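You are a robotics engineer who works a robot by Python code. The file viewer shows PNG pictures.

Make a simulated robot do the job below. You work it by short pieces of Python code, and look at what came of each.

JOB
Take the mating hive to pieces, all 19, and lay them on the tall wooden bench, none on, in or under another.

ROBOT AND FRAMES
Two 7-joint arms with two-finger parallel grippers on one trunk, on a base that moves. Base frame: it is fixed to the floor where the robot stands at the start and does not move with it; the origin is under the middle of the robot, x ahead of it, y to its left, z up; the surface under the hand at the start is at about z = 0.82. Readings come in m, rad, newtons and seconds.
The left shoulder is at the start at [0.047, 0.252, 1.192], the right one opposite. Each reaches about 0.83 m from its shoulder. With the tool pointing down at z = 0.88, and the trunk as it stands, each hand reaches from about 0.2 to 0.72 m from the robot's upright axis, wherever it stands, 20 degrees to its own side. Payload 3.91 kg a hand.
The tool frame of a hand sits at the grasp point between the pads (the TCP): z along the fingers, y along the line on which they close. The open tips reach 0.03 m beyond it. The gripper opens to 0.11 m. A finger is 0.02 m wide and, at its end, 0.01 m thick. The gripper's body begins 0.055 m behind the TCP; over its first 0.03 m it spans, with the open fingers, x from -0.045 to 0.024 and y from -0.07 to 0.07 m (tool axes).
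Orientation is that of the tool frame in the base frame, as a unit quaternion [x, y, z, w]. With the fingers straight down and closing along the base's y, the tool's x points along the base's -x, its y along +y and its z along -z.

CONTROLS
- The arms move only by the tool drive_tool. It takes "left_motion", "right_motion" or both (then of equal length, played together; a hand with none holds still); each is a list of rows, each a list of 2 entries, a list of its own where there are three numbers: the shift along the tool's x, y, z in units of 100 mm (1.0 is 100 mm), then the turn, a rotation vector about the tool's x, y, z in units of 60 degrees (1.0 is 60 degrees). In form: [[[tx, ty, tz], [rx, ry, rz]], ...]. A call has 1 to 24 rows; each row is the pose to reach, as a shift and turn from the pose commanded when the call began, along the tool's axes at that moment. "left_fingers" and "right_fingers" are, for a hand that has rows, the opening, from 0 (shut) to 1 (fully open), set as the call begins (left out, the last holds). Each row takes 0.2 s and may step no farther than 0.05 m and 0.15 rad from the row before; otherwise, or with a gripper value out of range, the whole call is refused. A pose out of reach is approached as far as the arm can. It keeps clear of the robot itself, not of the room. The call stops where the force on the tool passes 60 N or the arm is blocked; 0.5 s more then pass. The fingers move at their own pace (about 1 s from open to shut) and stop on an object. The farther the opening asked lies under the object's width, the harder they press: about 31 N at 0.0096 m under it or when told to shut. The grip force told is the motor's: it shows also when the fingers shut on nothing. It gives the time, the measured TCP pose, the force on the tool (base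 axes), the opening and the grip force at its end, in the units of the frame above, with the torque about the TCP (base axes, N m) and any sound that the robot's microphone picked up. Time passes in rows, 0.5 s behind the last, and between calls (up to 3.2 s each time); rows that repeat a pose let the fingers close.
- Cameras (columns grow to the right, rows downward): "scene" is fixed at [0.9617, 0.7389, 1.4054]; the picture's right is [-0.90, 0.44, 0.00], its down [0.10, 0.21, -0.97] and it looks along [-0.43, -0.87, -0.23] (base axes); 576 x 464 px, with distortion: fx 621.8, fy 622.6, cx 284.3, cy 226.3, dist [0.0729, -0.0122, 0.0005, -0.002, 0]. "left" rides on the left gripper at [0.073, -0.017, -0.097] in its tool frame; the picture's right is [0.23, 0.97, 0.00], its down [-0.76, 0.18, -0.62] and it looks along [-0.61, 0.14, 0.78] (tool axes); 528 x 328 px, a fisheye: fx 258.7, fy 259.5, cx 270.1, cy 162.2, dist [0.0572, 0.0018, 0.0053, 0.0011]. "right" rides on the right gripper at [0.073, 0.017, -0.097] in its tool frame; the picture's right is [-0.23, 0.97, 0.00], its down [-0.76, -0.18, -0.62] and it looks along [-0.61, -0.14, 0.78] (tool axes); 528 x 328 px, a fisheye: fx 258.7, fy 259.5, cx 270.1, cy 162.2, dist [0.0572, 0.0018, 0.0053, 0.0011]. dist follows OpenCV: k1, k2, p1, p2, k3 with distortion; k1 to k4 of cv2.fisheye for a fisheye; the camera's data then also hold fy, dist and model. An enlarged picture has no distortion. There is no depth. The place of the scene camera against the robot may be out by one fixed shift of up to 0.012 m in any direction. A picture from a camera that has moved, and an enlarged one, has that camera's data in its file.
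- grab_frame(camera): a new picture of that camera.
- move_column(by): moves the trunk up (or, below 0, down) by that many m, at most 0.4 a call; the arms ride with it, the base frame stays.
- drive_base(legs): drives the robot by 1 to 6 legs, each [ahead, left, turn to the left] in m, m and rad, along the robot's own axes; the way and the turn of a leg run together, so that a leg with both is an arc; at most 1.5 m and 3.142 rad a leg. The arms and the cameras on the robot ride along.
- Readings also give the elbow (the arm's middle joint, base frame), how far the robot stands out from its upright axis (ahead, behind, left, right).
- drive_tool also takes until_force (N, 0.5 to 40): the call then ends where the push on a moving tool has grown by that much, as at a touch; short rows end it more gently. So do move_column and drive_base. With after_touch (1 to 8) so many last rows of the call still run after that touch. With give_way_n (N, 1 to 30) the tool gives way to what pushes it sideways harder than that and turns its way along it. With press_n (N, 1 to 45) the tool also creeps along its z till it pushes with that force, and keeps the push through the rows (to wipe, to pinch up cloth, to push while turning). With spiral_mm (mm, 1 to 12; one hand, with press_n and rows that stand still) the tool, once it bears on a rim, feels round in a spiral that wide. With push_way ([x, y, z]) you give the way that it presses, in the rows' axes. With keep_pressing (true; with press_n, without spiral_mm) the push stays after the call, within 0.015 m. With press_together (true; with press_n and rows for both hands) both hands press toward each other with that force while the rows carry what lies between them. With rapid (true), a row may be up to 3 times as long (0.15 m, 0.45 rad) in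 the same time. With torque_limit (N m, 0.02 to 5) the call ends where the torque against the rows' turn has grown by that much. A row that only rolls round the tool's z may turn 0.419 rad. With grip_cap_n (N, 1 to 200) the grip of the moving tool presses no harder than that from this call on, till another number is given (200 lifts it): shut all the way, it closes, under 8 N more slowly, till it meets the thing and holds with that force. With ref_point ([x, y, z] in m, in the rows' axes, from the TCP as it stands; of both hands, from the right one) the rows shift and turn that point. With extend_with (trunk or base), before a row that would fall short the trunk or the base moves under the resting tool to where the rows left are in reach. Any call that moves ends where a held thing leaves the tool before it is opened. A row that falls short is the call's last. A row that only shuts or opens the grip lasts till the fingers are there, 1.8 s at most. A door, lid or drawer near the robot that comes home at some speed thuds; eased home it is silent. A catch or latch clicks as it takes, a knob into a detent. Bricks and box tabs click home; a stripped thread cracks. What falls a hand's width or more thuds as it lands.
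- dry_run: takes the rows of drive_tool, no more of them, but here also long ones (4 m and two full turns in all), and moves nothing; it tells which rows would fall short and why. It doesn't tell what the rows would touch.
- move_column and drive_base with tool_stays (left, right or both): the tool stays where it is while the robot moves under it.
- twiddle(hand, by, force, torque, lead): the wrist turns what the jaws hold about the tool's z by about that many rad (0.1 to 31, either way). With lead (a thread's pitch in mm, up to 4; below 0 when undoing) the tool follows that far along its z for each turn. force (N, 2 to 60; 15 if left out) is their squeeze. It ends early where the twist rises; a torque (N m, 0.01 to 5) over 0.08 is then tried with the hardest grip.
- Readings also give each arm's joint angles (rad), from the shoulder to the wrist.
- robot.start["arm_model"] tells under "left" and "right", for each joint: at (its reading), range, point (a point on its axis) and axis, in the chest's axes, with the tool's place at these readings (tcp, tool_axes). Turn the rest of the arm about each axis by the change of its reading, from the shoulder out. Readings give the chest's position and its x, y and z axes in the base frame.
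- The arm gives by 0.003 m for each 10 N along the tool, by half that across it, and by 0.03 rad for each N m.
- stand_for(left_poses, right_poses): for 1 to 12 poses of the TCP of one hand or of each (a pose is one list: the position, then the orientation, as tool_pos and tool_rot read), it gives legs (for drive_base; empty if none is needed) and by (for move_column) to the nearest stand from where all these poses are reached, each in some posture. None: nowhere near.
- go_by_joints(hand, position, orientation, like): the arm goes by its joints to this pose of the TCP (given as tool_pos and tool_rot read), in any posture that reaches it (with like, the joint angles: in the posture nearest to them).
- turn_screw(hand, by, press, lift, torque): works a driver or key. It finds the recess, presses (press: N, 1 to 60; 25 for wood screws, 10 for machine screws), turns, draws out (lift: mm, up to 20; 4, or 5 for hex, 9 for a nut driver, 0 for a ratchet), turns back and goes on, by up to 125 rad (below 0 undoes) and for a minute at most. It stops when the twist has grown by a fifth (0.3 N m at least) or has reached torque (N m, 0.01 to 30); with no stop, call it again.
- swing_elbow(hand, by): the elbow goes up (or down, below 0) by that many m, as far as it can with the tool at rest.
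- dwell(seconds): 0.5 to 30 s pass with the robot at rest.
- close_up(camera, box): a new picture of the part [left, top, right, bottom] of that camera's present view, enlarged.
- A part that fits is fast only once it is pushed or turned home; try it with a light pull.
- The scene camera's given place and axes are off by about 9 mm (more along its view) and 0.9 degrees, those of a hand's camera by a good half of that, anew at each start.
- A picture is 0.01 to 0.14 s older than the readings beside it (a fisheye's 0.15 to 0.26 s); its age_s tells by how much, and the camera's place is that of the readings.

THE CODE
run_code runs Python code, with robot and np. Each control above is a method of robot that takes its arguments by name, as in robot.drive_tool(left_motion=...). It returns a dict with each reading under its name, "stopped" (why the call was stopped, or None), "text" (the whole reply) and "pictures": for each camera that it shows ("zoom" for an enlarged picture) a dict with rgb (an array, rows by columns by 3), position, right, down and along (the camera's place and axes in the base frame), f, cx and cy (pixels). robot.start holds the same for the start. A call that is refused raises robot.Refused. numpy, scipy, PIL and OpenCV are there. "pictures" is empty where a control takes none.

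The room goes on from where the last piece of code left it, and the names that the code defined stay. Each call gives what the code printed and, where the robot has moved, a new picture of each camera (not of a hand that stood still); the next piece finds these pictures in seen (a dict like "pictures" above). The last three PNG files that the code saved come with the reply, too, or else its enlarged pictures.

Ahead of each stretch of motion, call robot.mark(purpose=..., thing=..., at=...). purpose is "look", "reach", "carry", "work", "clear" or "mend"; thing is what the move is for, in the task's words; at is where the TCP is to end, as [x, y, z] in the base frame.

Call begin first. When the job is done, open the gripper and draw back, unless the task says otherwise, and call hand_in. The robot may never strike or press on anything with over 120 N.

Request:
begin()

```text
The code runs in /workdir/runs/start0.
time_s: 0.0
left_tool_pos: [0.3649, -0.0163, 1.3601]
left_tool_rot: [-0.001, 1.0, -0.001, 0.0]
left_ft_force: [-1.1, 0.0, 0.4]
left_ft_torque: [-0.02, 0.02, 0.0]
left_width: 0.11
left_finger_force: 0.1
left_joint angles: [2.772, 0.106, -1.562, 1.286, -0.77, 1.861, -1.833]
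left_elbow: [0.2716, 0.254, 1.4419]
right_tool_pos: [0.2864, -0.3252, 1.3551]
right_tool_rot: [0.001, 1.0, 0.0, 0.001]
right_ft_force: [0.2, -0.2, -0.1]
right_ft_torque: [0.01, 0.0, 0.01]
right_width: 0.1101
right_finger_force: 0.0
right_joint angles: [0.417, 2.281, 0.681, 1.855, -0.621, 1.892, -2.445]
right_elbow: [0.0586, -0.493, 1.4234]
trunk travel left (down, up): [-0.45, 0.064]
robot x, y, heading: [0.0018, -0.0006, 0.001]
stands out: [0.41, 0.28, 0.321, 0.573]
chest position: [0.0291, -0.0002, 1.1998]
chest axes: [[0.936, 0.0, -0.352], [0.0, 1.0, 0.0], [0.352, 0.0, 0.936]]
at 0 s; pictures: scene, right, left
```

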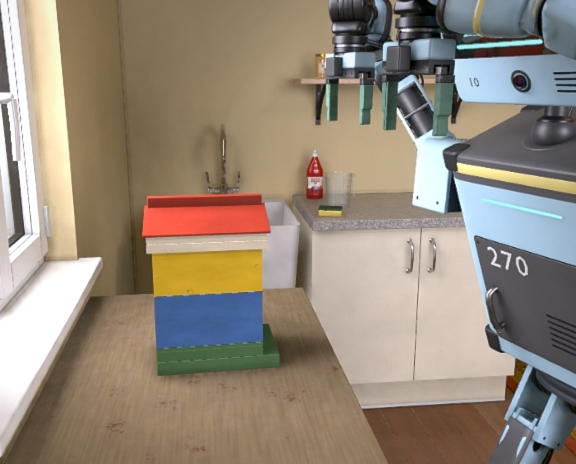

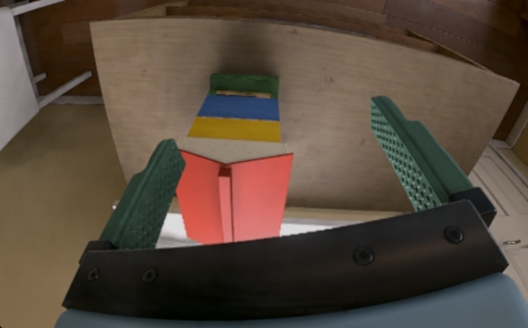

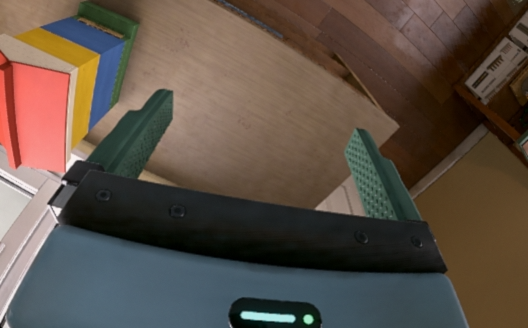

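```python
import numpy as np, cv2, os
from PIL import Image
print(os.getcwd())
print(robot.start.keys())
for k,v in robot.start['pictures'].items():
    print(k,{a:(b if a!='rgb' else b.shape) for a,b in v.items()})
print(robot.start['text'])
z=robot.close_up(camera='scene',box=[120,180,300,390])
print({a:(b if a!='rgb' else b.shape) for a,b in z['pictures']['zoom'].items()})
Image.fromarray(z['pictures']['zoom']['rgb']).save('a.png')
z2=robot.close_up(camera='right',box=[160,60,320,250])
Image.fromarray(z2['pictures']['zoom']['rgb']).save('b.png')
z3=robot.close_up(camera='left',box=[0,0,160,180])
Image.fromarray(z3['pictures']['zoom']['rgb']).save('c.png')
print(robot.start['arm_model'])
```

```text
/workdir/runs/start0
dict_keys(['stopped', 'text', 'time_s', 'left_tool_pos', 'left_tool_rot', 'left_ft_force', 'left_ft_torque', 'left_width', 'left_finger_force', 'left_joint angles', 'left_elbow', 'right_tool_pos', 'right_tool_rot', 'right_ft_force', 'right_ft_torque', 'right_width', 'right_finger_force', 'right_joint angles', 'right_elbow', 'trunk travel left (down, up)', 'robot x, y, heading', 'stands out', 'chest position', 'chest axes', 'pictures', 'arm_model'])
scene {'position': array([0.9617, 0.7389, 1.4054]), 'right': array([-0.8964,  0.4432,  0.    ]), 'down': array([ 0.1026,  0.2075, -0.9728]), 'along': array([-0.4311, -0.8721, -0.2314]), 'f': 621.8, 'cx': 284.3, 'cy': 226.3, 'fy': 622.6, 'dist': array([ 0.0729, -0.0122,  0.0005, -0.002 ,  0.    ]), 'model': 'radial', 'age_s': 0.044, 'rgb': (464, 576, 3)}
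right {'position': array([ 0.2124, -0.3052,  1.4537]), 'right': array([0.2287, 0.9735, 0.0014]), 'down': array([ 0.7607, -0.1796,  0.6238]), 'along': array([ 0.6075, -0.1415, -0.7816]), 'f': 258.7, 'cx': 270.1, 'cy': 162.2, 'fy': 259.5, 'dist': array([0.0572, 0.0018, 0.0053, 0.0011]), 'model': 'fisheye', 'age_s': 0.176, 'rgb': (328, 528, 3)}
left {'position': array([ 0.2912, -0.0342,  1.459 ]), 'right': array([-0.2286,  0.9735, -0.0033]), 'down': array([0.7607, 0.1808, 0.6234]), 'along': array([ 0.6075,  0.14  , -0.7818]), 'f': 258.7, 'cx': 270.1, 'cy': 162.2, 'fy': 259.5, 'dist': array([0.0572, 0.0018, 0.0053, 0.0011]), 'model': 'fisheye', 'age_s': 0.241, 'rgb': (328, 528, 3)}
time_s: 0.0
left_tool_pos: [0.3649, -0.0163, 1.3601]
left_tool_rot: [-0.001, 1.0, -0.001, 0.0]
left_ft_force: [-1.1, 0.0, 0.4]
left_ft_torque: [-0.02, 0.02, 0.0]
left_width: 0.11
left_finger_force: 0.1
left_joint angles: [2.772, 0.106, -1.562, 1.286, -0.77, 1.861, -1.833]
left_elbow: [0.2716, 0.254, 1.4419]
right_tool_pos: [0.2864, -0.3252, 1.3551]
right_tool_rot: [0.001, 1.0, 0.0, 0.001]
right_ft_force: [0.2, -0.2, -0.1]
right_ft_torque: [0.01, 0.0, 0.01]
right_width: 0.1101
right_finger_force: 0.0
right_joint angles: [0.417, 2.281, 0.681, 1.855, -0.621, 1.892, -2.445]
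right_elbow: [0.0586, -0.493, 1.4234]
trunk travel left (down, up): [-0.45, 0.064]
robot x, y, heading: [0.0018, -0.0006, 0.001]
stands out: [0.41, 0.28, 0.321, 0.573]
chest position: [0.0291, -0.0002, 1.1998]
chest axes: [[0.936, 0.0, -0.352], [0.0, 1.0, 0.0], [0.352, 0.0, 0.936]]
{'position': array([0.9617, 0.7389, 1.4054]), 'right': array([-0.8964,  0.4432,  0.    ]), 'down': array([ 0.1026,  0.2075, -0.9728]), 'along': array([-0.4311, -0.8721, -0.2314]), 'f': 1371.7, 'cx': 450.6, 'cy': 101.9, 'age_s': 0.044, 'rgb': (461, 576, 3)}
{'left': {'at': [2.77106, 0.10594, -1.56259, 1.28631, -0.77039, 1.86035, -1.8319], 'range': [[-1.15192, 2.96706], [-0.40143, 2.56563], [-2.56563, 2.56563], [0.03491, 2.51327], [-2.86234, 2.86234], [-2.00713, 2.00713], [-3.00197, 3.00197]], 'point': [[0.02, 0.182, 0.0], [0.02, 0.252, 0.0], [0.056, 0.2626, 0.0925], [0.1408, 0.2574, 0.3115], [0.1637, 0.1779, 0.3725], [0.1909, -0.0153, 0.4472], [0.2104, -0.0155, 0.3958]], 'axis': [[0.0, -1.0, 0.0], [-0.9321, 0.0, 0.3621], [-0.3601, -0.1058, -0.9269], [0.9324, -0.0082, -0.3613], [-0.1304, 0.9247, -0.3576], [0.9039, 0.2591, 0.3404], [-0.3532, 0.0031, 0.9355]], 'slides': [False, False, False, False, False, False, False], 'tcp': [0.258, -0.0159, 0.2695], 'tool_axes': [[-0.9356, -0.0011, -0.3532], [0.0001, 1.0, -0.0033], [0.3532, -0.0031, -0.9355]]}, 'right': {'at': [0.41783, 2.28062, 0.6805, 1.85598, -0.62151, 1.89264, -2.4459], 'range': [[-1.15192, 2.96706], [-0.40143, 2.56563], [-2.56563, 2.56563], [0.03491, 2.51327], [-2.86234, 2.86234], [-2.00713, 2.00713], [-3.00197, 3.00197]], 'point': [[0.02, -0.182, 0.0], [0.02, -0.252, 0.0], [-0.0064, -0.3277, 0.0595], [-0.0525, -0.4921, 0.2208], [0.0003, -0.4508, 0.2987], [0.1195, -0.3241, 0.4143], [0.1389, -0.324, 0.3629]], 'axis': [[0.0, -1.0, 0.0], [-0.914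, 0.0, -0.4057], [-0.2644, -0.7585, 0.5956], [-0.8143, 0.5065, 0.2836], [0.5703, 0.6069, 0.5536], [-0.5989, 0.7684, -0.2254], [0.3529, 0.0005, -0.9357]], 'slides': [False, False, False, False, False, False, False], 'tcp': [0.1865, -0.324, 0.2365], 'tool_axes': [[-0.9357, 0.0013, -0.3529], [0.001, 1.0, 0.001], [0.3529, 0.0005, -0.9357]]}}
at 0 s; pictures: a.png, b.png, c.png
```

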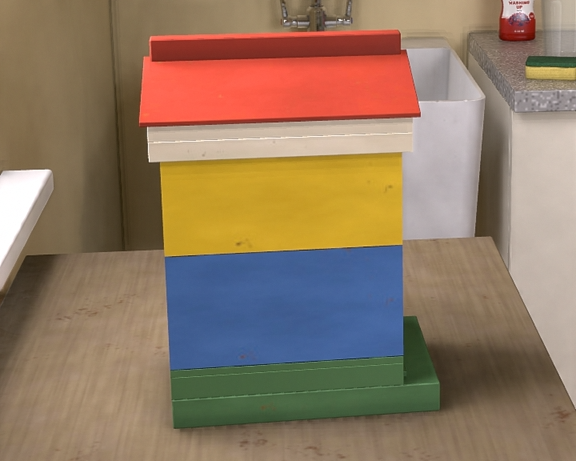

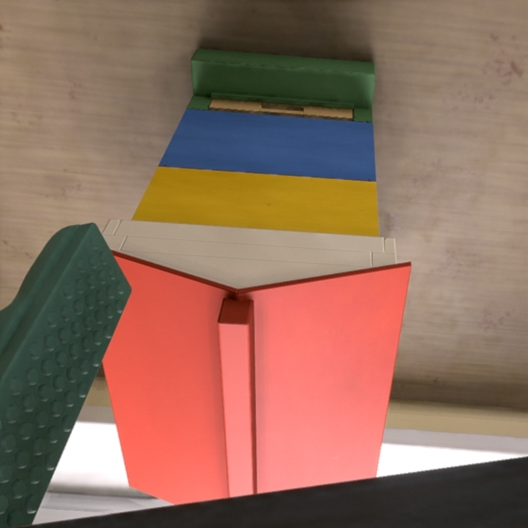

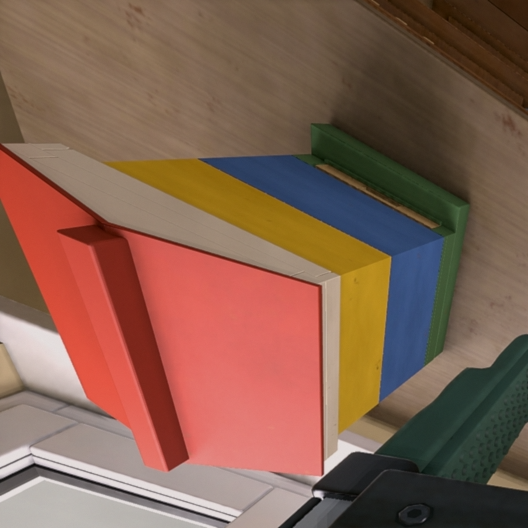

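```python
from scipy.spatial.transform import Rotation as R
def ray(p,u,v):
    if p.get('model')=='fisheye':
        K=np.array([[p['f'],0,p['cx']],[0,p['fy'],p['cy']],[0,0,1.]])
        x,y=cv2.fisheye.undistortPoints(np.array([[[u,v]]],float),K,np.array(p['dist'],float).reshape(4,1))[0,0]
    elif p.get('model')=='radial':
        K=np.array([[p['f'],0,p['cx']],[0,p['fy'],p['cy']],[0,0,1.]])
        x,y=cv2.undistortPoints(np.array([[[u,v]]],float),K,np.array(p['dist'],float))[0,0]
    else:
        x=(u-p['cx'])/p['f']; y=(v-p['cy'])/p.get('fy',p['f'])
    d=x*np.array(p['right'])+y*np.array(p['down'])+np.array(p['along'])
    return np.array(p['position'],float),d/np.linalg.norm(d)
def proj(p,X):
    X=np.atleast_2d(np.array(X,float))-p['position']
    c=np.stack([X@p['right'],X@p['down'],X@p['along']],1)
    if p.get('model')=='fisheye':
        r=np.hypot(c[:,0],c[:,1]); th=np.arctan2(r,c[:,2]); k=p['dist']
        td=th*(1+k[0]*th**2+k[1]*th**4+k[2]*th**6+k[3]*th**8)
        s=td/np.maximum(r,1e-9)
        return np.stack([p['cx']+p['f']*c[:,0]*s,p['cy']+p['fy']*c[:,1]*s],1)
    if p.get('model')=='radial':
        K=np.array([[p['f'],0,p['cx']],[0,p['fy'],p['cy']],[0,0,1.]])
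        return cv2.projectPoints(c,np.zeros(3),np.zeros(3),K,np.array(p['dist'],float))[0][:,0]
    return np.stack([p['cx']+p['f']*c[:,0]/c[:,2],p['cy']+p.get('fy',p['f'])*c[:,1]/c[:,2]],1)
def onz(p,u,v,z):
    o,d=ray(p,u,v); return o+d*(z-o[2])/d[2]
def onplane(p,u,v,n,c):
    o,d=ray(p,u,v); n=np.array(n,float); return o+d*(c-o@n)/(d@n)
def tri(*obs):
    A=np.zeros((3,3));b=np.zeros(3);rs=[]
    for p,u,v in obs:
        o,d=ray(p,u,v);M=np.eye(3)-np.outer(d,d);A+=M;b+=M@o;rs.append((o,M))
    X=np.linalg.solve(A,b)
    return X,[round(float(np.linalg.norm(M@(X-o))),4) for o,M in rs]
np.set_printoptions(precision=4,suppress=True,linewidth=160)
S0=robot.start['pictures']
zs=z['pictures']['zoom'];zr=z2['pictures']['zoom'];zl=z3['pictures']['zoom']
print(zr['f'],zl['f'])
print('floor front left top',tri((zs,439,381),(zr,374,75),(zl,466,207)))
print('floor front left bot',tri((zs,439,409),(zr,375,62),(zl,468,205)))
print('blue front left bottom',tri((zs,403,355),(zr,373,123),(zl,445,237)))
print('blue front left top',tri((zs,402,245),(zr,377,181),(zl,390,257)))
print('roof front left',tri((zs,421,117),(zr,411,263),(zl,320,285)))
print('ridge front left top',tri((zs,401,35),(zr,249,324),(zl,92,244)))
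print('ridge front right top',tri((zs,399,31),(zr,219,323),(zl,58,231)))
print('ridge back left top',tri((zs,150,40),(zl,169,471)))
print('roof back left',tri((zs,139,125),(zl,323,475)))
print('blue top right front',tri((zr,159,166),(zl,199,158)))
print('blue bottom back left',tri((zs,171,370),(zl,425,367)))
print('blue top back left',tri((zs,166,256),(zl,379,401)))
for n,(c,u,v) in dict(a=('right',90,22),b=('right',519,83),c=('left',399,124),d=('scene',303,288),e=('scene',88,297),f=('scene',387,463),g=('scene',3,460),h=('right',127,205),i=('left',317,208)).items():
    print(n,c,onz(S0[c],u,v,0.82))
for c in S0:
    Image.fromarray(S0[c]['rgb']).resize((S0[c]['rgb'].shape[1]*2,S0[c]['rgb'].shape[0]*2),Image.LANCZOS).save(c+'.png')
```

```text
657.3 400.3
floor front left top (array([ 0.4393, -0.3337,  0.8488]), [0.0049, 0.0032, 0.008])
floor front left bot (array([ 0.4394, -0.336 ,  0.8222]), [0.0029, 0.0021, 0.0027])
blue front left bottom (array([ 0.4724, -0.3452,  0.8792]), [0.0028, 0.002, 0.0045])
blue front left top (array([ 0.4726, -0.3462,  0.988 ]), [0.0021, 0.0023, 0.0035])
roof front left (array([ 0.4631, -0.3259,  1.113 ]), [0.0015, 0.004, 0.0046])
ridge front left top (array([ 0.4416, -0.4188,  1.169 ]), [0.0007, 0.0049, 0.0043])
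ridge front right top (array([ 0.4369, -0.4347,  1.1696]), [0.0007, 0.0047, 0.004])
ridge back left top (array([ 0.6603, -0.4884,  1.1676]), [0.0029, 0.0029])
roof back left (array([ 0.6949, -0.4017,  1.1117]), [0.0023, 0.0023])
blue top right front (array([ 0.4223, -0.512 ,  0.9795]), [0.0031, 0.0031])
blue bottom back left (array([ 0.6749, -0.4093,  0.8773]), [0.0035, 0.0035])
blue top back left (array([ 0.6736, -0.4123,  0.9854]), [0.0035, 0.0035])
a right [ 0.1495 -0.7664  0.82  ]
b right [0.5703 0.4482 0.82  ]
c left [0.5542 0.4259 0.82  ]
d scene [ 0.1616 -0.7584  0.82  ]
e scene [ 0.7223 -0.957   0.82  ]
f scene [0.4329 0.0312 0.82  ]
g scene [ 0.9633 -0.2489  0.82  ]
h right [ 0.7867 -1.0323  0.82  ]
i left [0.9603 0.3015 0.82  ]
at 0 s; pictures: scene.png, right.png, left.png
```

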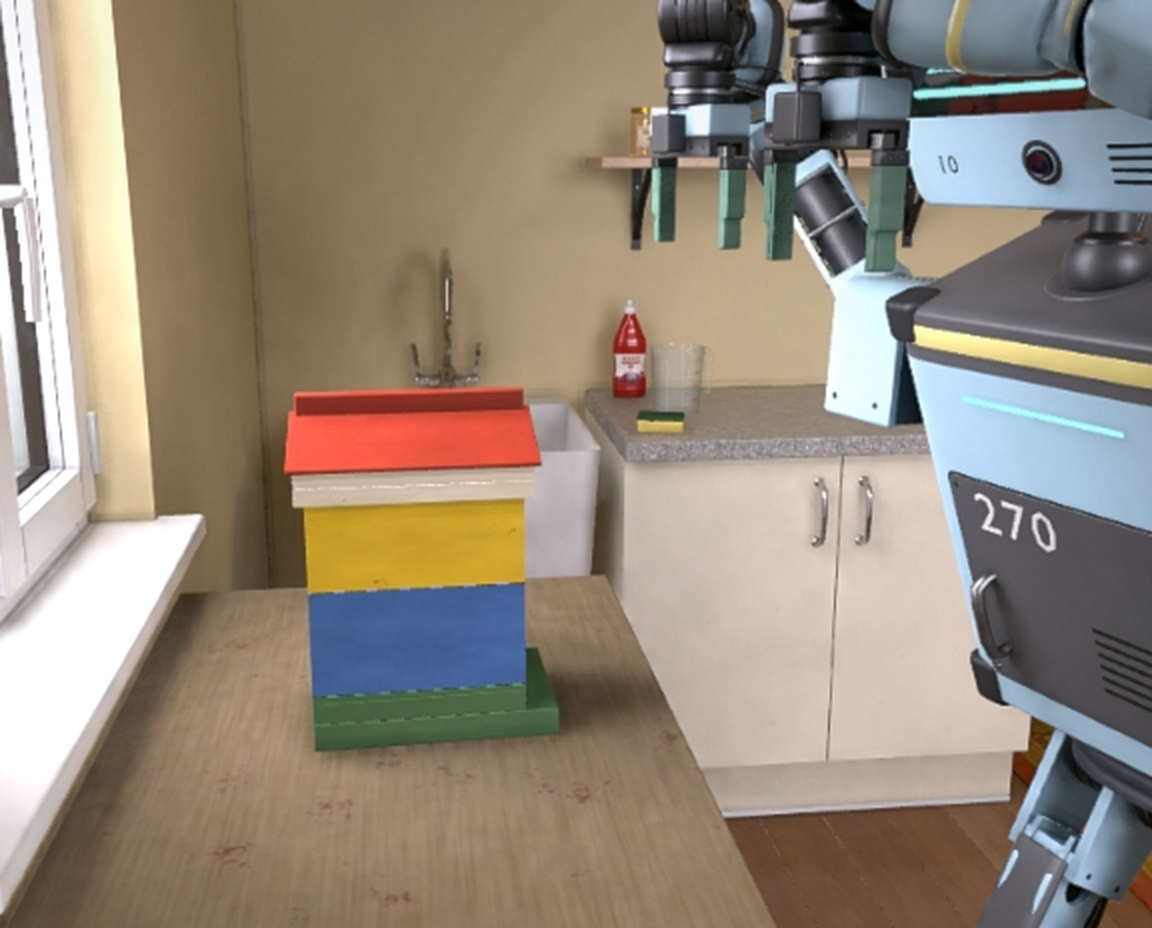

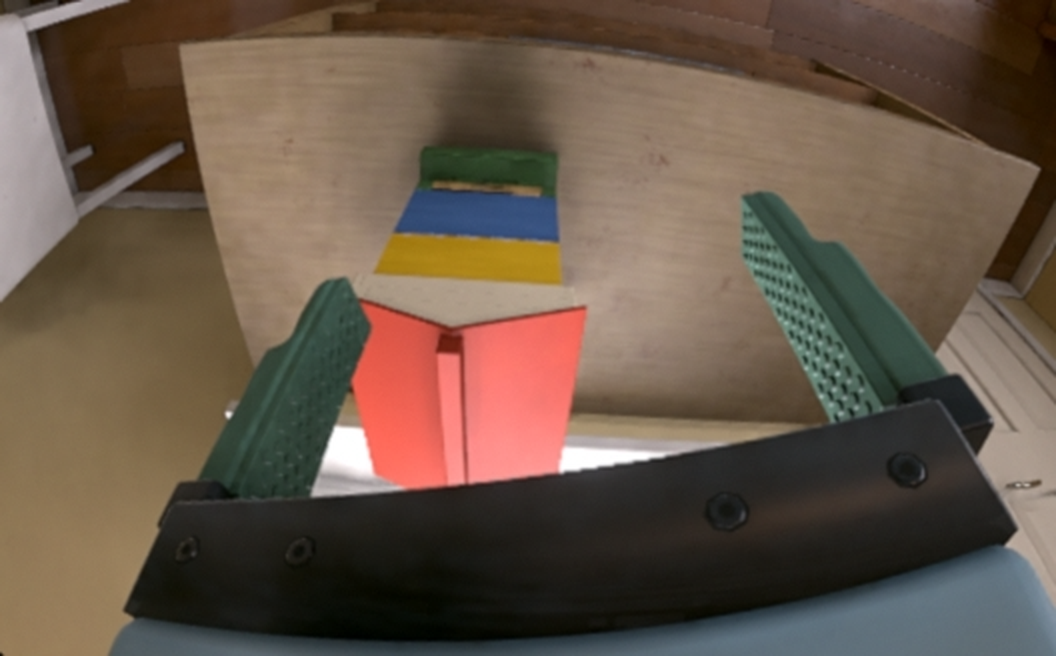

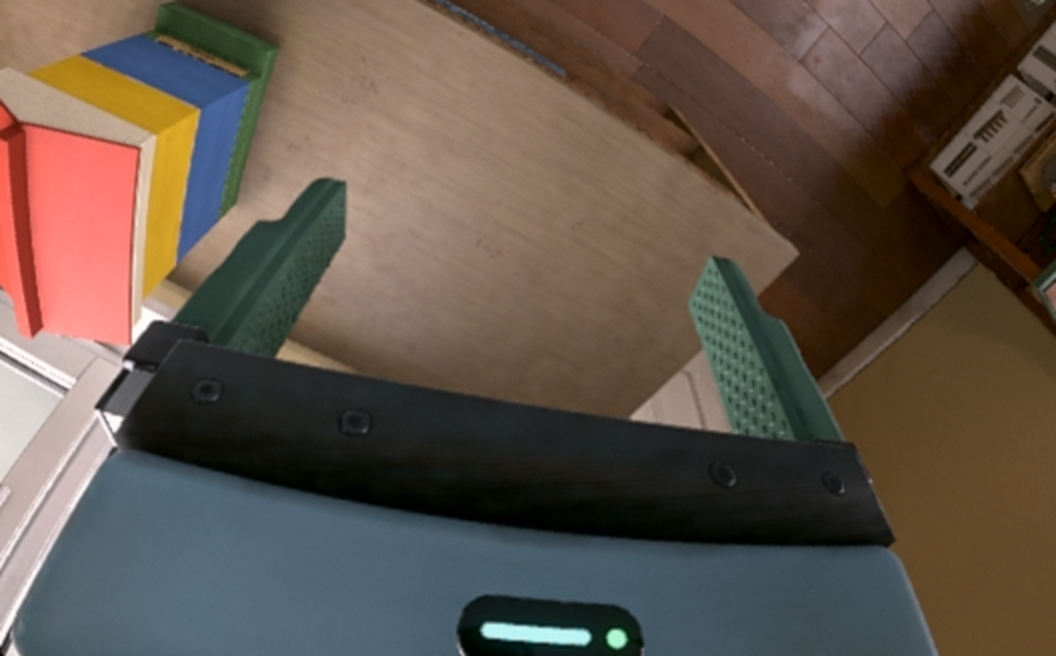

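```python
O=np.array([0.155,-0.762,0.]); ang=np.arctan2(-0.322,0.947)
U=np.array([np.cos(ang),np.sin(ang),0]);V=np.array([-np.sin(ang),np.cos(ang),0]);Z=np.array([0,0,1.])
def W(u,v,z): return O+u*U+v*V+z*Z
def B(X): X=np.array(X)-O; return np.stack([X@U,X@V,X@Z],-1)
def topview(p,z=0.82,ur=(-0.15,0.75),vr=(-0.1,1.4),s=700,grid=0.1):
    us=np.arange(ur[1],ur[0],-1/s);vs=np.arange(vr[1],vr[0],-1/s)
    uu,vv=np.meshgrid(us,vs,indexing='ij')
    X=O+uu[...,None]*U+vv[...,None]*V+z*Z
    Xf=X.reshape(-1,3)
    px=proj(p,Xf).astype(np.float32)
    px[((Xf-p['position'])@p['along'])<0.01]=-10
    px=px.reshape(*uu.shape,2)
    im=cv2.remap(p['rgb'],px[...,0],px[...,1],cv2.INTER_CUBIC).copy()
    if grid:
        ov=im.copy()
        for u in np.arange(np.ceil(ur[0]/grid)*grid,ur[1],grid):
            y=int(round((ur[1]-u)*s));cv2.line(ov,(0,y),(im.shape[1],y),(0,255,255),1);cv2.putText(im,'%.2f'%u,(2,y-2),0,0.4,(255,255,255),1)
        for v in np.arange(np.ceil(vr[0]/grid)*grid,vr[1],grid):
            x=int(round((vr[1]-v)*s));cv2.line(ov,(x,0),(x,im.shape[0]),(0,255,255),1);cv2.putText(im,'%.2f'%v,(x+2,12),0,0.4,(255,255,255),1)
        im=cv2.addWeighted(im,0.72,ov,0.28,0)
    return im
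for c in S0: Image.fromarray(topview(S0[c])).save('t_'+c+'.png')
def Rt(yaw=0,tiltx=0,tilty=0):
    # tool down, closing along V; yaw about up; then tilt about tool x, tool y (degrees)
    return R.from_euler('z',ang+np.radians(yaw))*R.from_quat([0,1,0,0])*R.from_euler('x',tiltx,degrees=True)*R.from_euler('y',tilty,degrees=True)
def pose(u,v,z,r): return list(map(float,W(u,v,z)))+list(map(float,r.as_quat()))
for u,v,zz in [(0.272,0.41,1.16),(0.272,0.41,1.25),(0.272,0.41,0.9),(0.47,0.15,0.9),(0.47,0.45,0.9),(0.4,0.45,0.9),(0.47,0.7,0.9),(0.15,0.15,0.9)]:
    r=robot.stand_for(right_poses=[pose(u,v,zz,Rt())]); print(u,v,zz,r['text'])
```

```text
0.272 0.41 1.16 legs: [[0.075, 0.0, 0.0]]
by: 0.0
0.272 0.41 1.25 legs: [[0.075, -0.075, 0.0]]
by: 0.0
0.272 0.41 0.9 legs: []
by: -0.1
0.47 0.15 0.9 legs: [[0.0, -0.3, 0.0], [0.0, 0.0, 0.524]]
by: -0.1
0.47 0.45 0.9 legs: [[0.075, -0.075, 0.0], [0.0, 0.0, 0.524]]
by: -0.1
0.4 0.45 0.9 legs: [[0.075, -0.075, 0.0], [0.0, 0.0, 0.262]]
by: -0.1
0.47 0.7 0.9 legs: [[0.075, -0.075, 0.0], [0.0, 0.0, 1.047]]
by: -0.1
0.15 0.15 0.9 legs: []
by: -0.1
at 0 s; pictures: scene, t_scene.png, t_right.png, t_left.png
```

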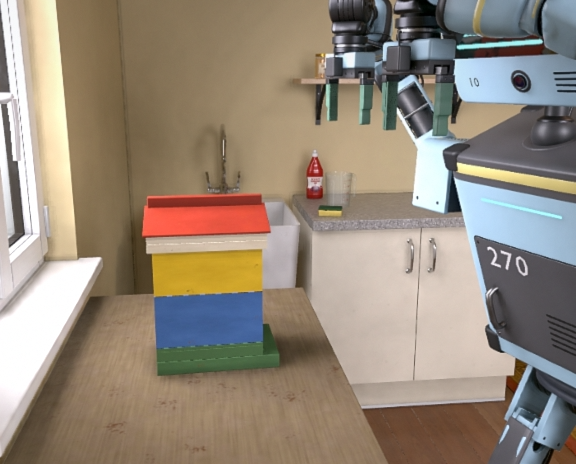

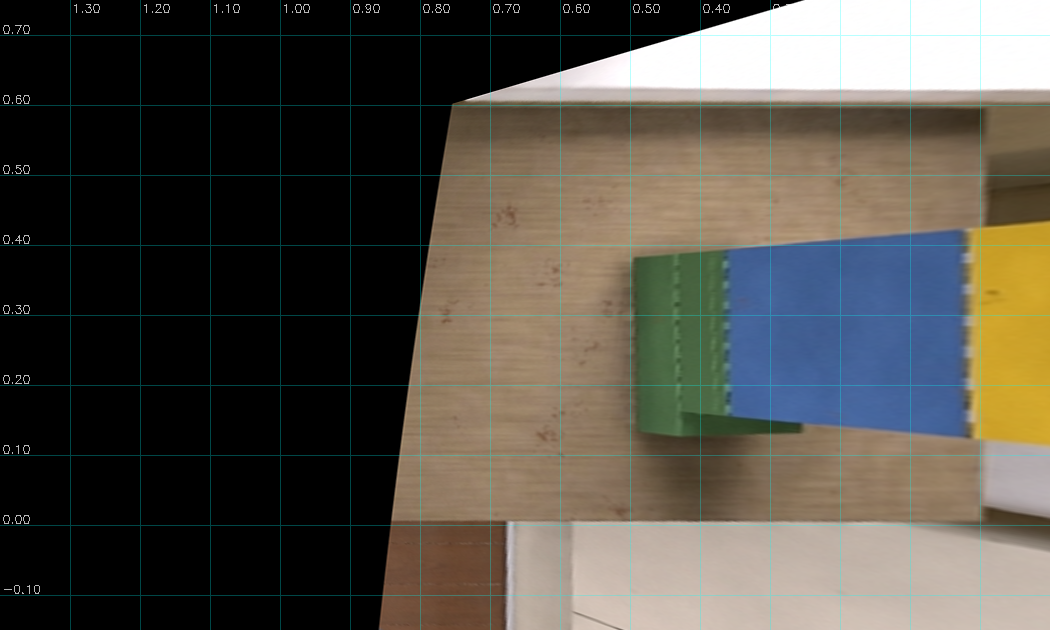

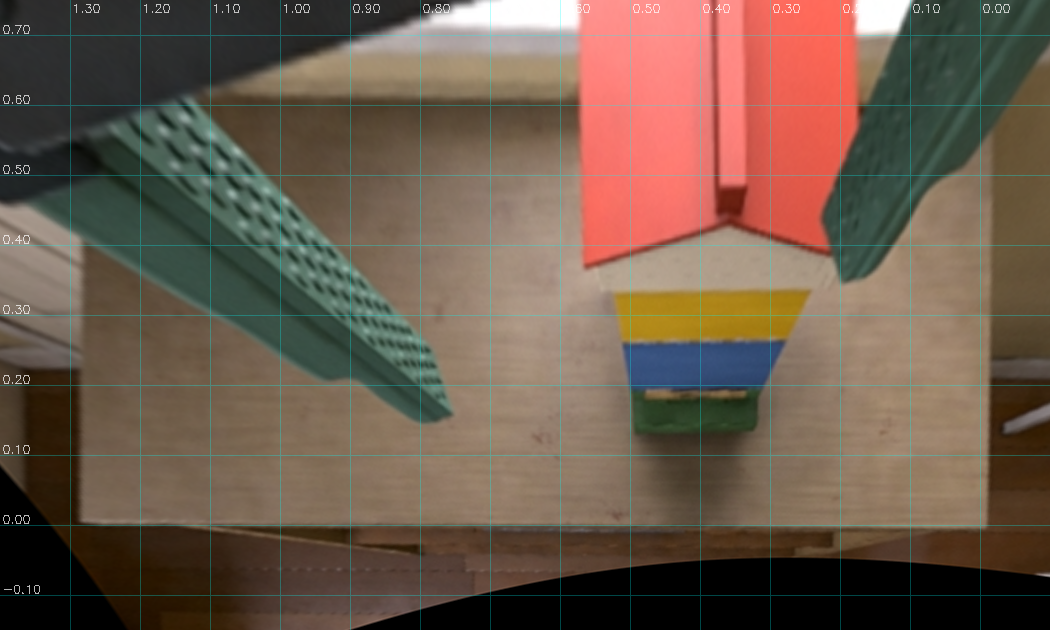

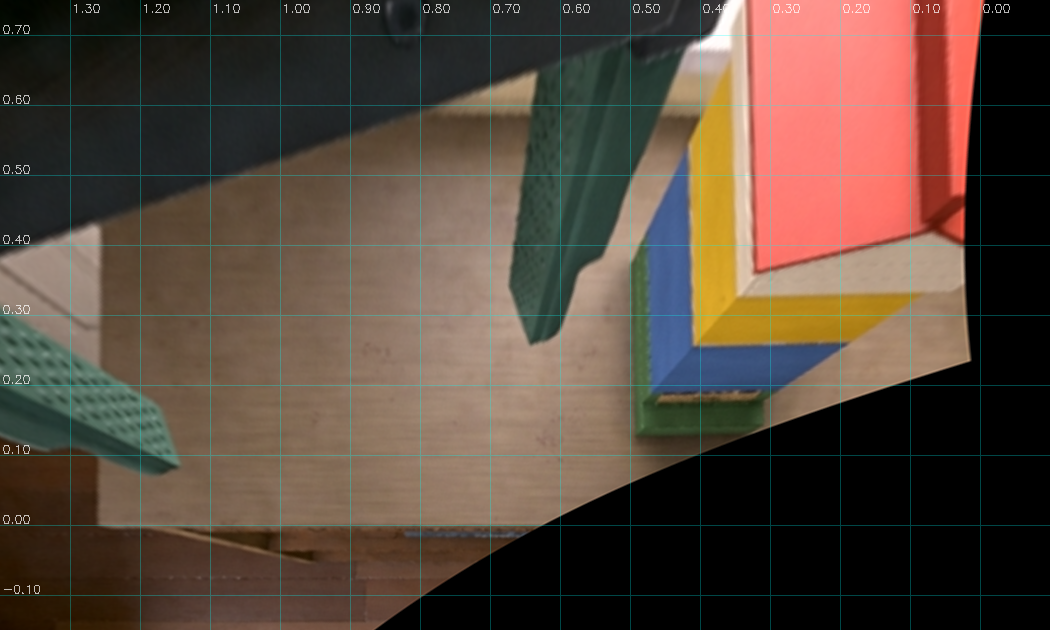

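```python
def zoom(cam,box,name=None):
    p=robot.close_up(camera=cam,box=list(map(int,box)))['pictures']['zoom']
    if name: Image.fromarray(p['rgb']).save(name)
    return p
za=zoom('right',[130,0,430,110],'a.png')
zb=zoom('left',[190,0,420,150],'b.png')
zc=zoom('right',[200,65,290,115],'c.png')
print(B(tri((S0['scene'],102,258),(S0['right'],113,205))[0]),tri((S0['scene'],102,258),(S0['right'],113,205))[1])
for zz in (0.86,0.88,0.9,0.92,0.95):
    print(zz,B(onz(S0['scene'],102,259,zz)),B(onz(S0['scene'],1,437,zz)),B(onz(S0['right'],330,222,zz)))
```

```text
[ 0.5618 -0.0253  0.9249] [0.0028, 0.0028]
0.86 [ 0.5948 -0.2347  0.86  ] [0.5996 0.7468 0.86  ] [0.6409 0.7481 0.86  ]
0.88 [ 0.5833 -0.1645  0.88  ] [0.5879 0.781  0.88  ] [0.6162 0.7381 0.88  ]
0.9 [ 0.5717 -0.0942  0.9   ] [0.5762 0.8153 0.9   ] [0.5915 0.7281 0.9   ]
0.92 [ 0.5602 -0.024   0.92  ] [0.5645 0.8495 0.92  ] [0.5668 0.718  0.92  ]
0.95 [0.5429 0.0814 0.95  ] [0.5469 0.9009 0.95  ] [0.5297 0.703  0.95  ]
at 0 s; pictures: a.png, b.png, c.png
```

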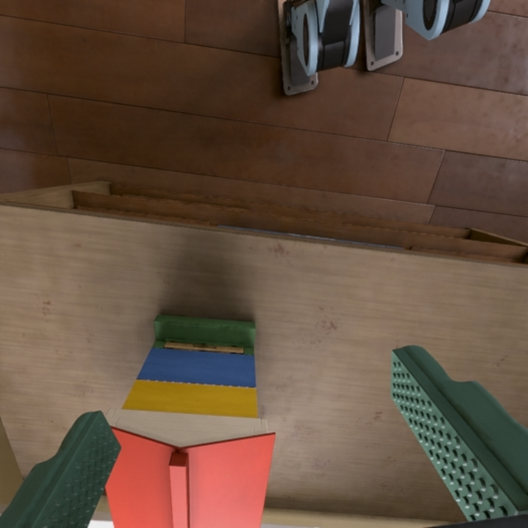

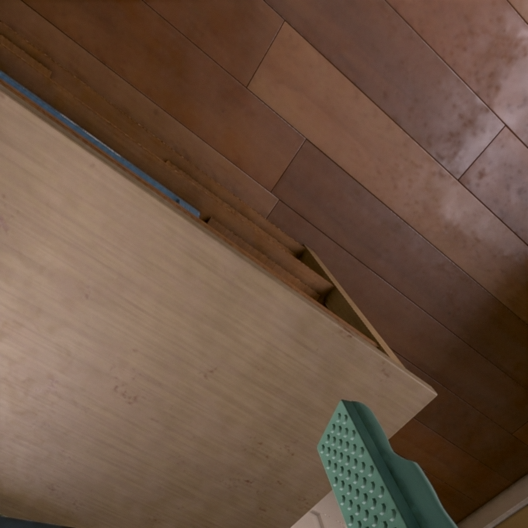

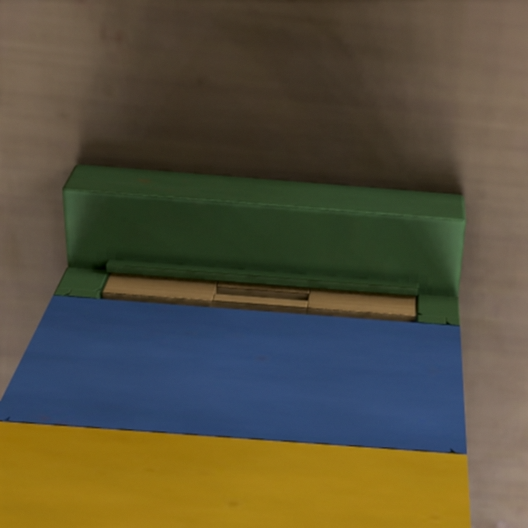

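```python
print('feet',onz(za,287,95,0.0),onz(za,317,90,0),onz(za,370,70,0),onz(za,402,58,0))
print('leg foot',B(onz(za,108,182,0)),B(onz(za,472,229,0)),B(onz(zb,305,246,0)))
for (u,v) in [(444,152),(457,180),(476,250),(487,335),(522,365),(503,440),(492,460),(455,75)]:
    print((u,v),[onplane(S0['scene'],u,v,[0,1,0],y) for y in (0.0,0.1)])
zd=zoom('scene',[400,130,576,464],'a.png')
ze=zoom('scene',[380,300,576,464],'b.png')
print(robot.dry_run(right_motion=[[[-2.6,-1.3,2.0],[0,0,0.31]]])['text'])
print(robot.dry_run(right_motion=[[[-4.0,-1.3,4.5],[0,0,0.31]]])['text'])
```

```text
feet [ 0.1081 -0.1454  0.    ] [ 0.1175 -0.0596  0.    ] [0.1111 0.0897 0.    ] [0.1075 0.1765 0.    ]
leg foot [0.0152 0.0251 0.    ] [0.0275 1.2684 0.    ] [0.0152 1.2371 0.    ]
(444, 152) [array([ 0.3273, -0.    ,  1.2962]), array([0.4131, 0.1   , 1.311 ])]
(457, 180) [array([ 0.2984, -0.    ,  1.2515]), array([0.3881, 0.1   , 1.2723])]
(476, 250) [array([0.2493, 0.    , 1.1333]), array([0.3457, 0.1   , 1.1701])]
(487, 335) [array([0.2116, 0.    , 0.9791]), array([0.3131, 0.1   , 1.0368])]
(522, 365) [array([0.1235, 0.    , 0.9059]), array([0.237 , 0.1   , 0.9735])]
(503, 440) [array([0.1554, 0.    , 0.7669]), array([0.2646, 0.1   , 0.8533])]
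(492, 460) [array([0.1787, 0.    , 0.7336]), array([0.2847, 0.1   , 0.8245])]
(455, 75) [array([0.3161, 0.    , 1.4083]), array([0.4034, 0.1   , 1.4079])]
every row is in reach
right hand would fall short: row 1 (row 1: joint 1, 2 at its end (1 is at the shoulder); short by 0.065 m and 0.035 rad; the last pose is in reach with the trunk moved by -0.15 m; with extend_with the robot looks for a place from which the rows are in reach)
at 0 s; pictures: scene, a.png, b.png
```

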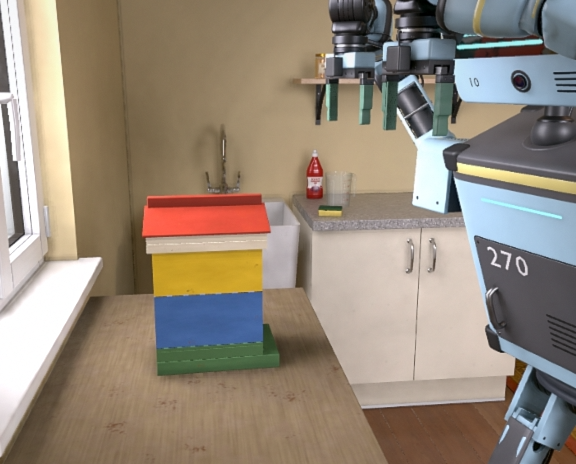

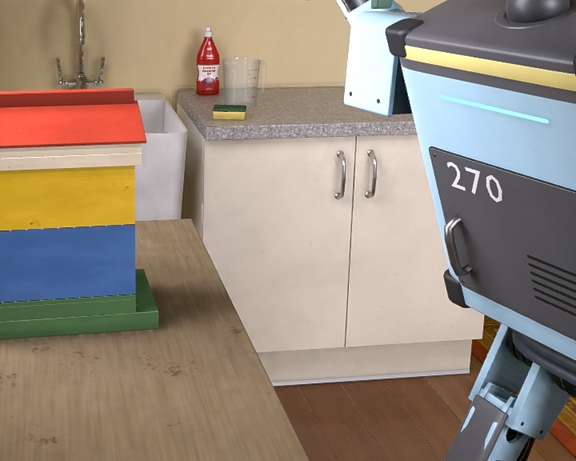

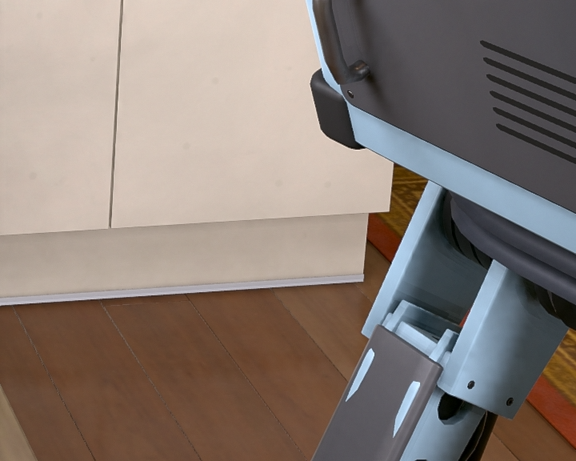

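```python
zk=zoom('right',[130,0,500,30],'a.png')
zk2=zoom('left',[100,0,470,30],'b.png')
print({k:v for k,v in zk.items() if k!='rgb'})
print({k:v for k,v in zk2.items() if k!='rgb'})
```

```text
{'position': array([ 0.2124, -0.3052,  1.4537]), 'right': array([0.2287, 0.9735, 0.0014]), 'down': array([ 0.7607, -0.1796,  0.6238]), 'along': array([ 0.6075, -0.1415, -0.7816]), 'f': 265.0, 'cx': 177.2, 'cy': 460.5, 'age_s': 0.176}
{'position': array([ 0.2912, -0.0342,  1.459 ]), 'right': array([-0.2286,  0.9735, -0.0033]), 'down': array([0.7607, 0.1808, 0.6234]), 'along': array([ 0.6075,  0.14  , -0.7818]), 'f': 275.0, 'cx': 234.5, 'cy': 458.0, 'age_s': 0.241}
at 0 s; pictures: a.png, b.png
```

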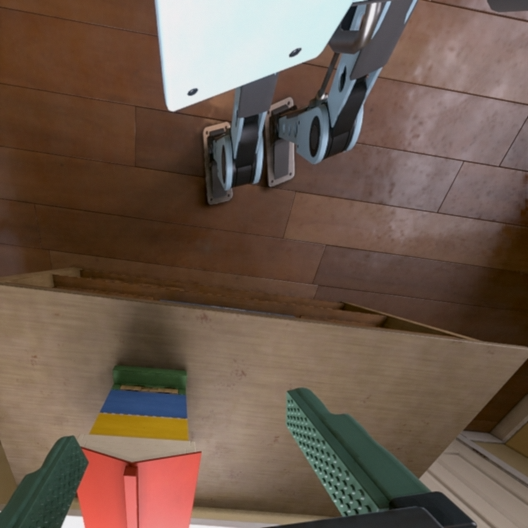

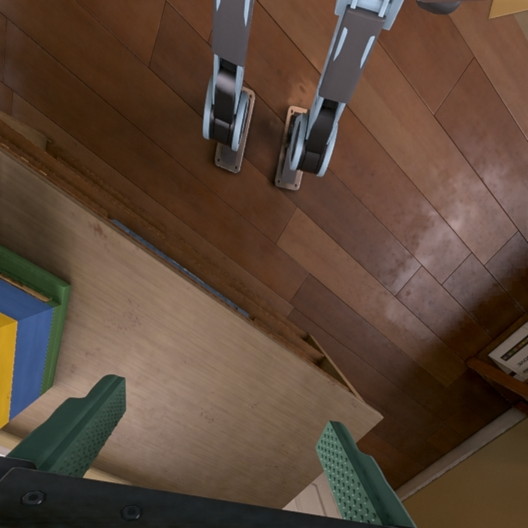

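```python
print(tri((zk,243,183),(zk2,219,141)));print(tri((zk,342,153),(zk2,310,173)))
AM=robot.start['arm_model']
def fk(h,q,full=False):
    m=AM[h];Rm=np.eye(3);t=np.zeros(3);pts=[];axs=[]
    for i in range(7):
        p=np.array(m['point'][i]);a=np.array(m['axis'][i]);a=a/np.linalg.norm(a)
        pts.append(Rm@p+t);axs.append(Rm@a)
        Ri=R.from_rotvec(a*(q[i]-m['at'][i])).as_matrix()
        t=Rm@(p-Ri@p)+t;Rm=Rm@Ri
    P=Rm@np.array(m['tcp'])+t;Ro=Rm@np.array(m['tool_axes']).T
    return (P,Ro,np.array(pts),np.array(axs)) if full else (P,Ro)
st=robot.start
C=np.array(st['chest position']);CA=np.array(st['chest axes']).T
for h in ('left','right'):
    P,Ro,pts,axs=fk(h,st[h+'_joint angles'],True);print(C+CA@P,st[h+'_tool_pos']);print((C+pts@CA.T));print(CA@Ro)
print('robot in bench',B([0.0018,-0.0006,0]))
```

```text
(array([ 0.1253, -0.113 ,  0.4957]), [0.0013, 0.0013])
(array([0.131 , 0.1099, 0.524 ]), [0.0008, 0.0008])
[ 0.3651 -0.0161  1.3617] [0.3649, -0.0163, 1.3601]
[[ 0.0478  0.1818  1.1928]
 [ 0.0478  0.2518  1.1928]
 [ 0.114   0.2624  1.2667]
 [ 0.2703  0.2572  1.442 ]
 [ 0.3131  0.1777  1.4912]
 [ 0.3648 -0.0154  1.5517]
 [ 0.365  -0.0156  1.4967]]
[[-1.      0.0003  0.0018]
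 [ 0.0003  1.     -0.0032]
 [-0.0017 -0.0033 -1.    ]]
[ 0.2872 -0.324   1.3557] [0.2864, -0.3252, 1.3551]
[[ 0.0478 -0.1822  1.1928]
 [ 0.0478 -0.2522  1.1928]
 [ 0.0441 -0.3279  1.2578]
 [ 0.0579 -0.4922  1.425 ]
 [ 0.1347 -0.4509  1.4794]
 [ 0.287  -0.3243  1.5457]
 [ 0.2871 -0.3241  1.4907]]
[[-1.      0.0023  0.0012]
 [ 0.0023  1.      0.0015]
 [-0.0012  0.0016 -1.    ]]
robot in bench [-0.3902  0.6715  0.    ]
at 0 s; pictures: none, as the robot has not moved
```

```python
from scipy.spatial.transform import Slerp
last=robot.start; CMD={}
def meas(h): return np.array(last[h+'_tool_pos'],float),R.from_quat(last[h+'_tool_rot'])
def sync():
    for h in ('left','right'): CMD[h]=meas(h)
sync()
def brief(r):
    s='t %.1f stopped=%s'%(r['time_s'],r['stopped'])
    for h in ('left','right'):
        s+='\n %s uvz %s w %.4f gf %.1f F %s T %s q %s'%(h,B(r[h+'_tool_pos']),r[h+'_width'],r[h+'_finger_force'],r[h+'_ft_force'],r[h+'_ft_torque'],np.round(r[h+'_joint angles'],2))
    known=('time_s','left_','right_','trunk travel','robot x','stands out','chest')
    ex=[l for l in r['text'].split('\n') if not l.startswith(known)]
    print(s,'\n chest',B(r['chest position']),ex)
def drive_to(u,v,dh=0,**kw):
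    global last
    x,y,h=last['robot x, y, heading'];T=W(u,v,0);th=ang+dh-h
    d=np.array([[np.cos(h),np.sin(h)],[-np.sin(h),np.cos(h)]])@(T[:2]-[x,y])
    if abs(th)>1e-3: d=np.linalg.solve(np.array([[np.sin(th),-(1-np.cos(th))],[1-np.cos(th),np.sin(th)]])/th,d)
    print('leg',d,th)
    last=robot.drive_base(legs=[[float(d[0]),float(d[1]),float(th)]],**kw);sync();brief(last)
    x,y,h=last['robot x, y, heading'];print('robot',B([x,y,0]),np.degrees(h-ang),last['stands out'])
    return last
robot.mark(purpose='reach',thing='roof of the mating hive',at=list(map(float,W(0.272,0.41,1.18))))
r=drive_to(-0.215,0.50)
print(r['text'])
```

```text
leg [ 0.1454 -0.1988] -0.3287574375695885
t 5.9 stopped=stopped in leg 1: the robot was blocked (the scanner: something stands in the base's way); the commanded pose is now the measured one
 left uvz [0.0915 0.5896 1.3602] w 0.1100 gf 0.1 F [0.0, 0.3, -0.6] T [-0.01, 0.01, 0.05] q [ 2.77  0.11 -1.56  1.29 -0.77  1.86 -1.83]
 right uvz [0.0486 0.2751 1.3545] w 0.1101 gf 0.1 F [0.8, 1.2, 0.5] T [-0.03, -0.01, 0.0] q [ 0.42  2.28  0.68  1.86 -0.62  1.89 -2.44] 
 chest [-0.2441  0.5675  1.1985] ['stops so far: 1', "stopped in leg 1: the robot was blocked (the scanner: something stands in the base's way); the commanded pose is now the measured one"]
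robot [-0.2711  0.5658  0.    ] 7.0334830765781104 [0.41, 0.28, 0.321, 0.573]
time_s: 5.9
left_tool_pos: [0.4314, -0.2332, 1.3602]
left_tool_rot: [0.103, 0.995, -0.002, 0.001]
left_ft_force: [0.0, 0.3, -0.6]
left_ft_torque: [-0.01, 0.01, 0.05]
left_width: 0.11
left_finger_force: 0.1
left_joint angles: [2.772, 0.106, -1.562, 1.286, -0.77, 1.861, -1.833]
left_elbow: [0.3945, 0.0543, 1.441]
right_tool_pos: [0.2896, -0.5172, 1.3545]
right_tool_rot: [0.105, 0.994, 0.0, 0.002]
right_ft_force: [0.8, 1.2, 0.5]
right_ft_torque: [-0.03, -0.01, 0.0]
right_width: 0.1101
right_finger_force: 0.1
right_joint angles: [0.417, 2.281, 0.681, 1.855, -0.621, 1.892, -2.445]
right_elbow: [0.0323, -0.6344, 1.4218]
trunk travel left (down, up): [-0.45, 0.064]
robot x, y, heading: [0.0805, -0.1391, -0.205]
stands out: [0.41, 0.28, 0.321, 0.573]
chest position: [0.1066, -0.1461, 1.1985]
chest axes: [[0.9155, -0.1946, -0.352], [0.2079, 0.9782, 0.0], [0.3443, -0.0732, 0.936]]
stops so far: 1
stopped in leg 1: the robot was blocked (the scanner: something stands in the base's way); the commanded pose is now the measured one
at 6 s; pictures: scene, right, left
```

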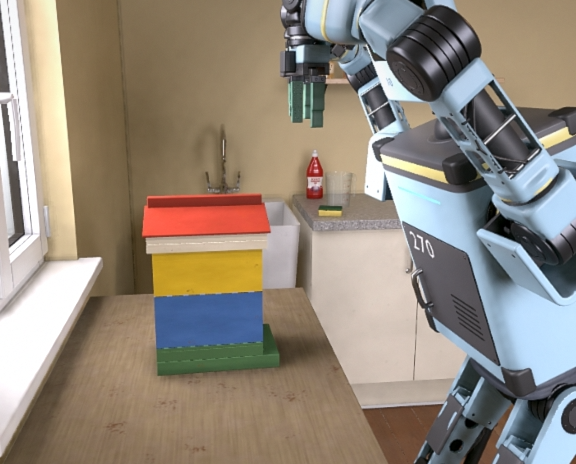

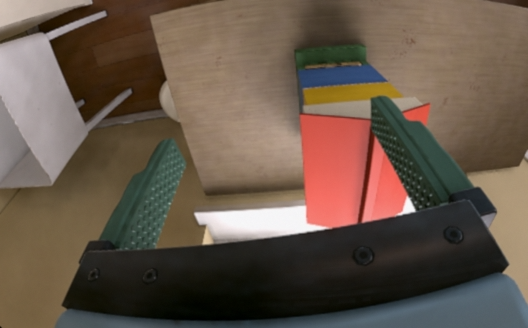

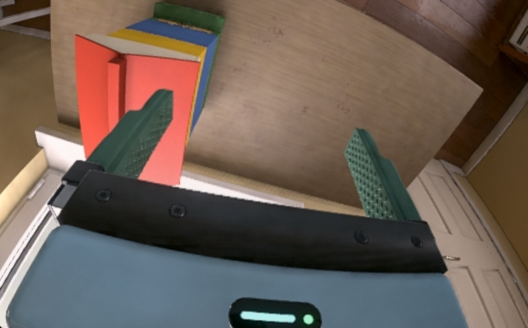

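```python
S1=dict(seen)
zr1=zoom('right',[280,40,450,240],'a.png')
zl1=zoom('left',[60,0,240,190],'b.png')
zs1=zoom('scene',[135,185,280,265],'c.png')
```

```text
at 6 s; pictures: a.png, b.png, c.png
```

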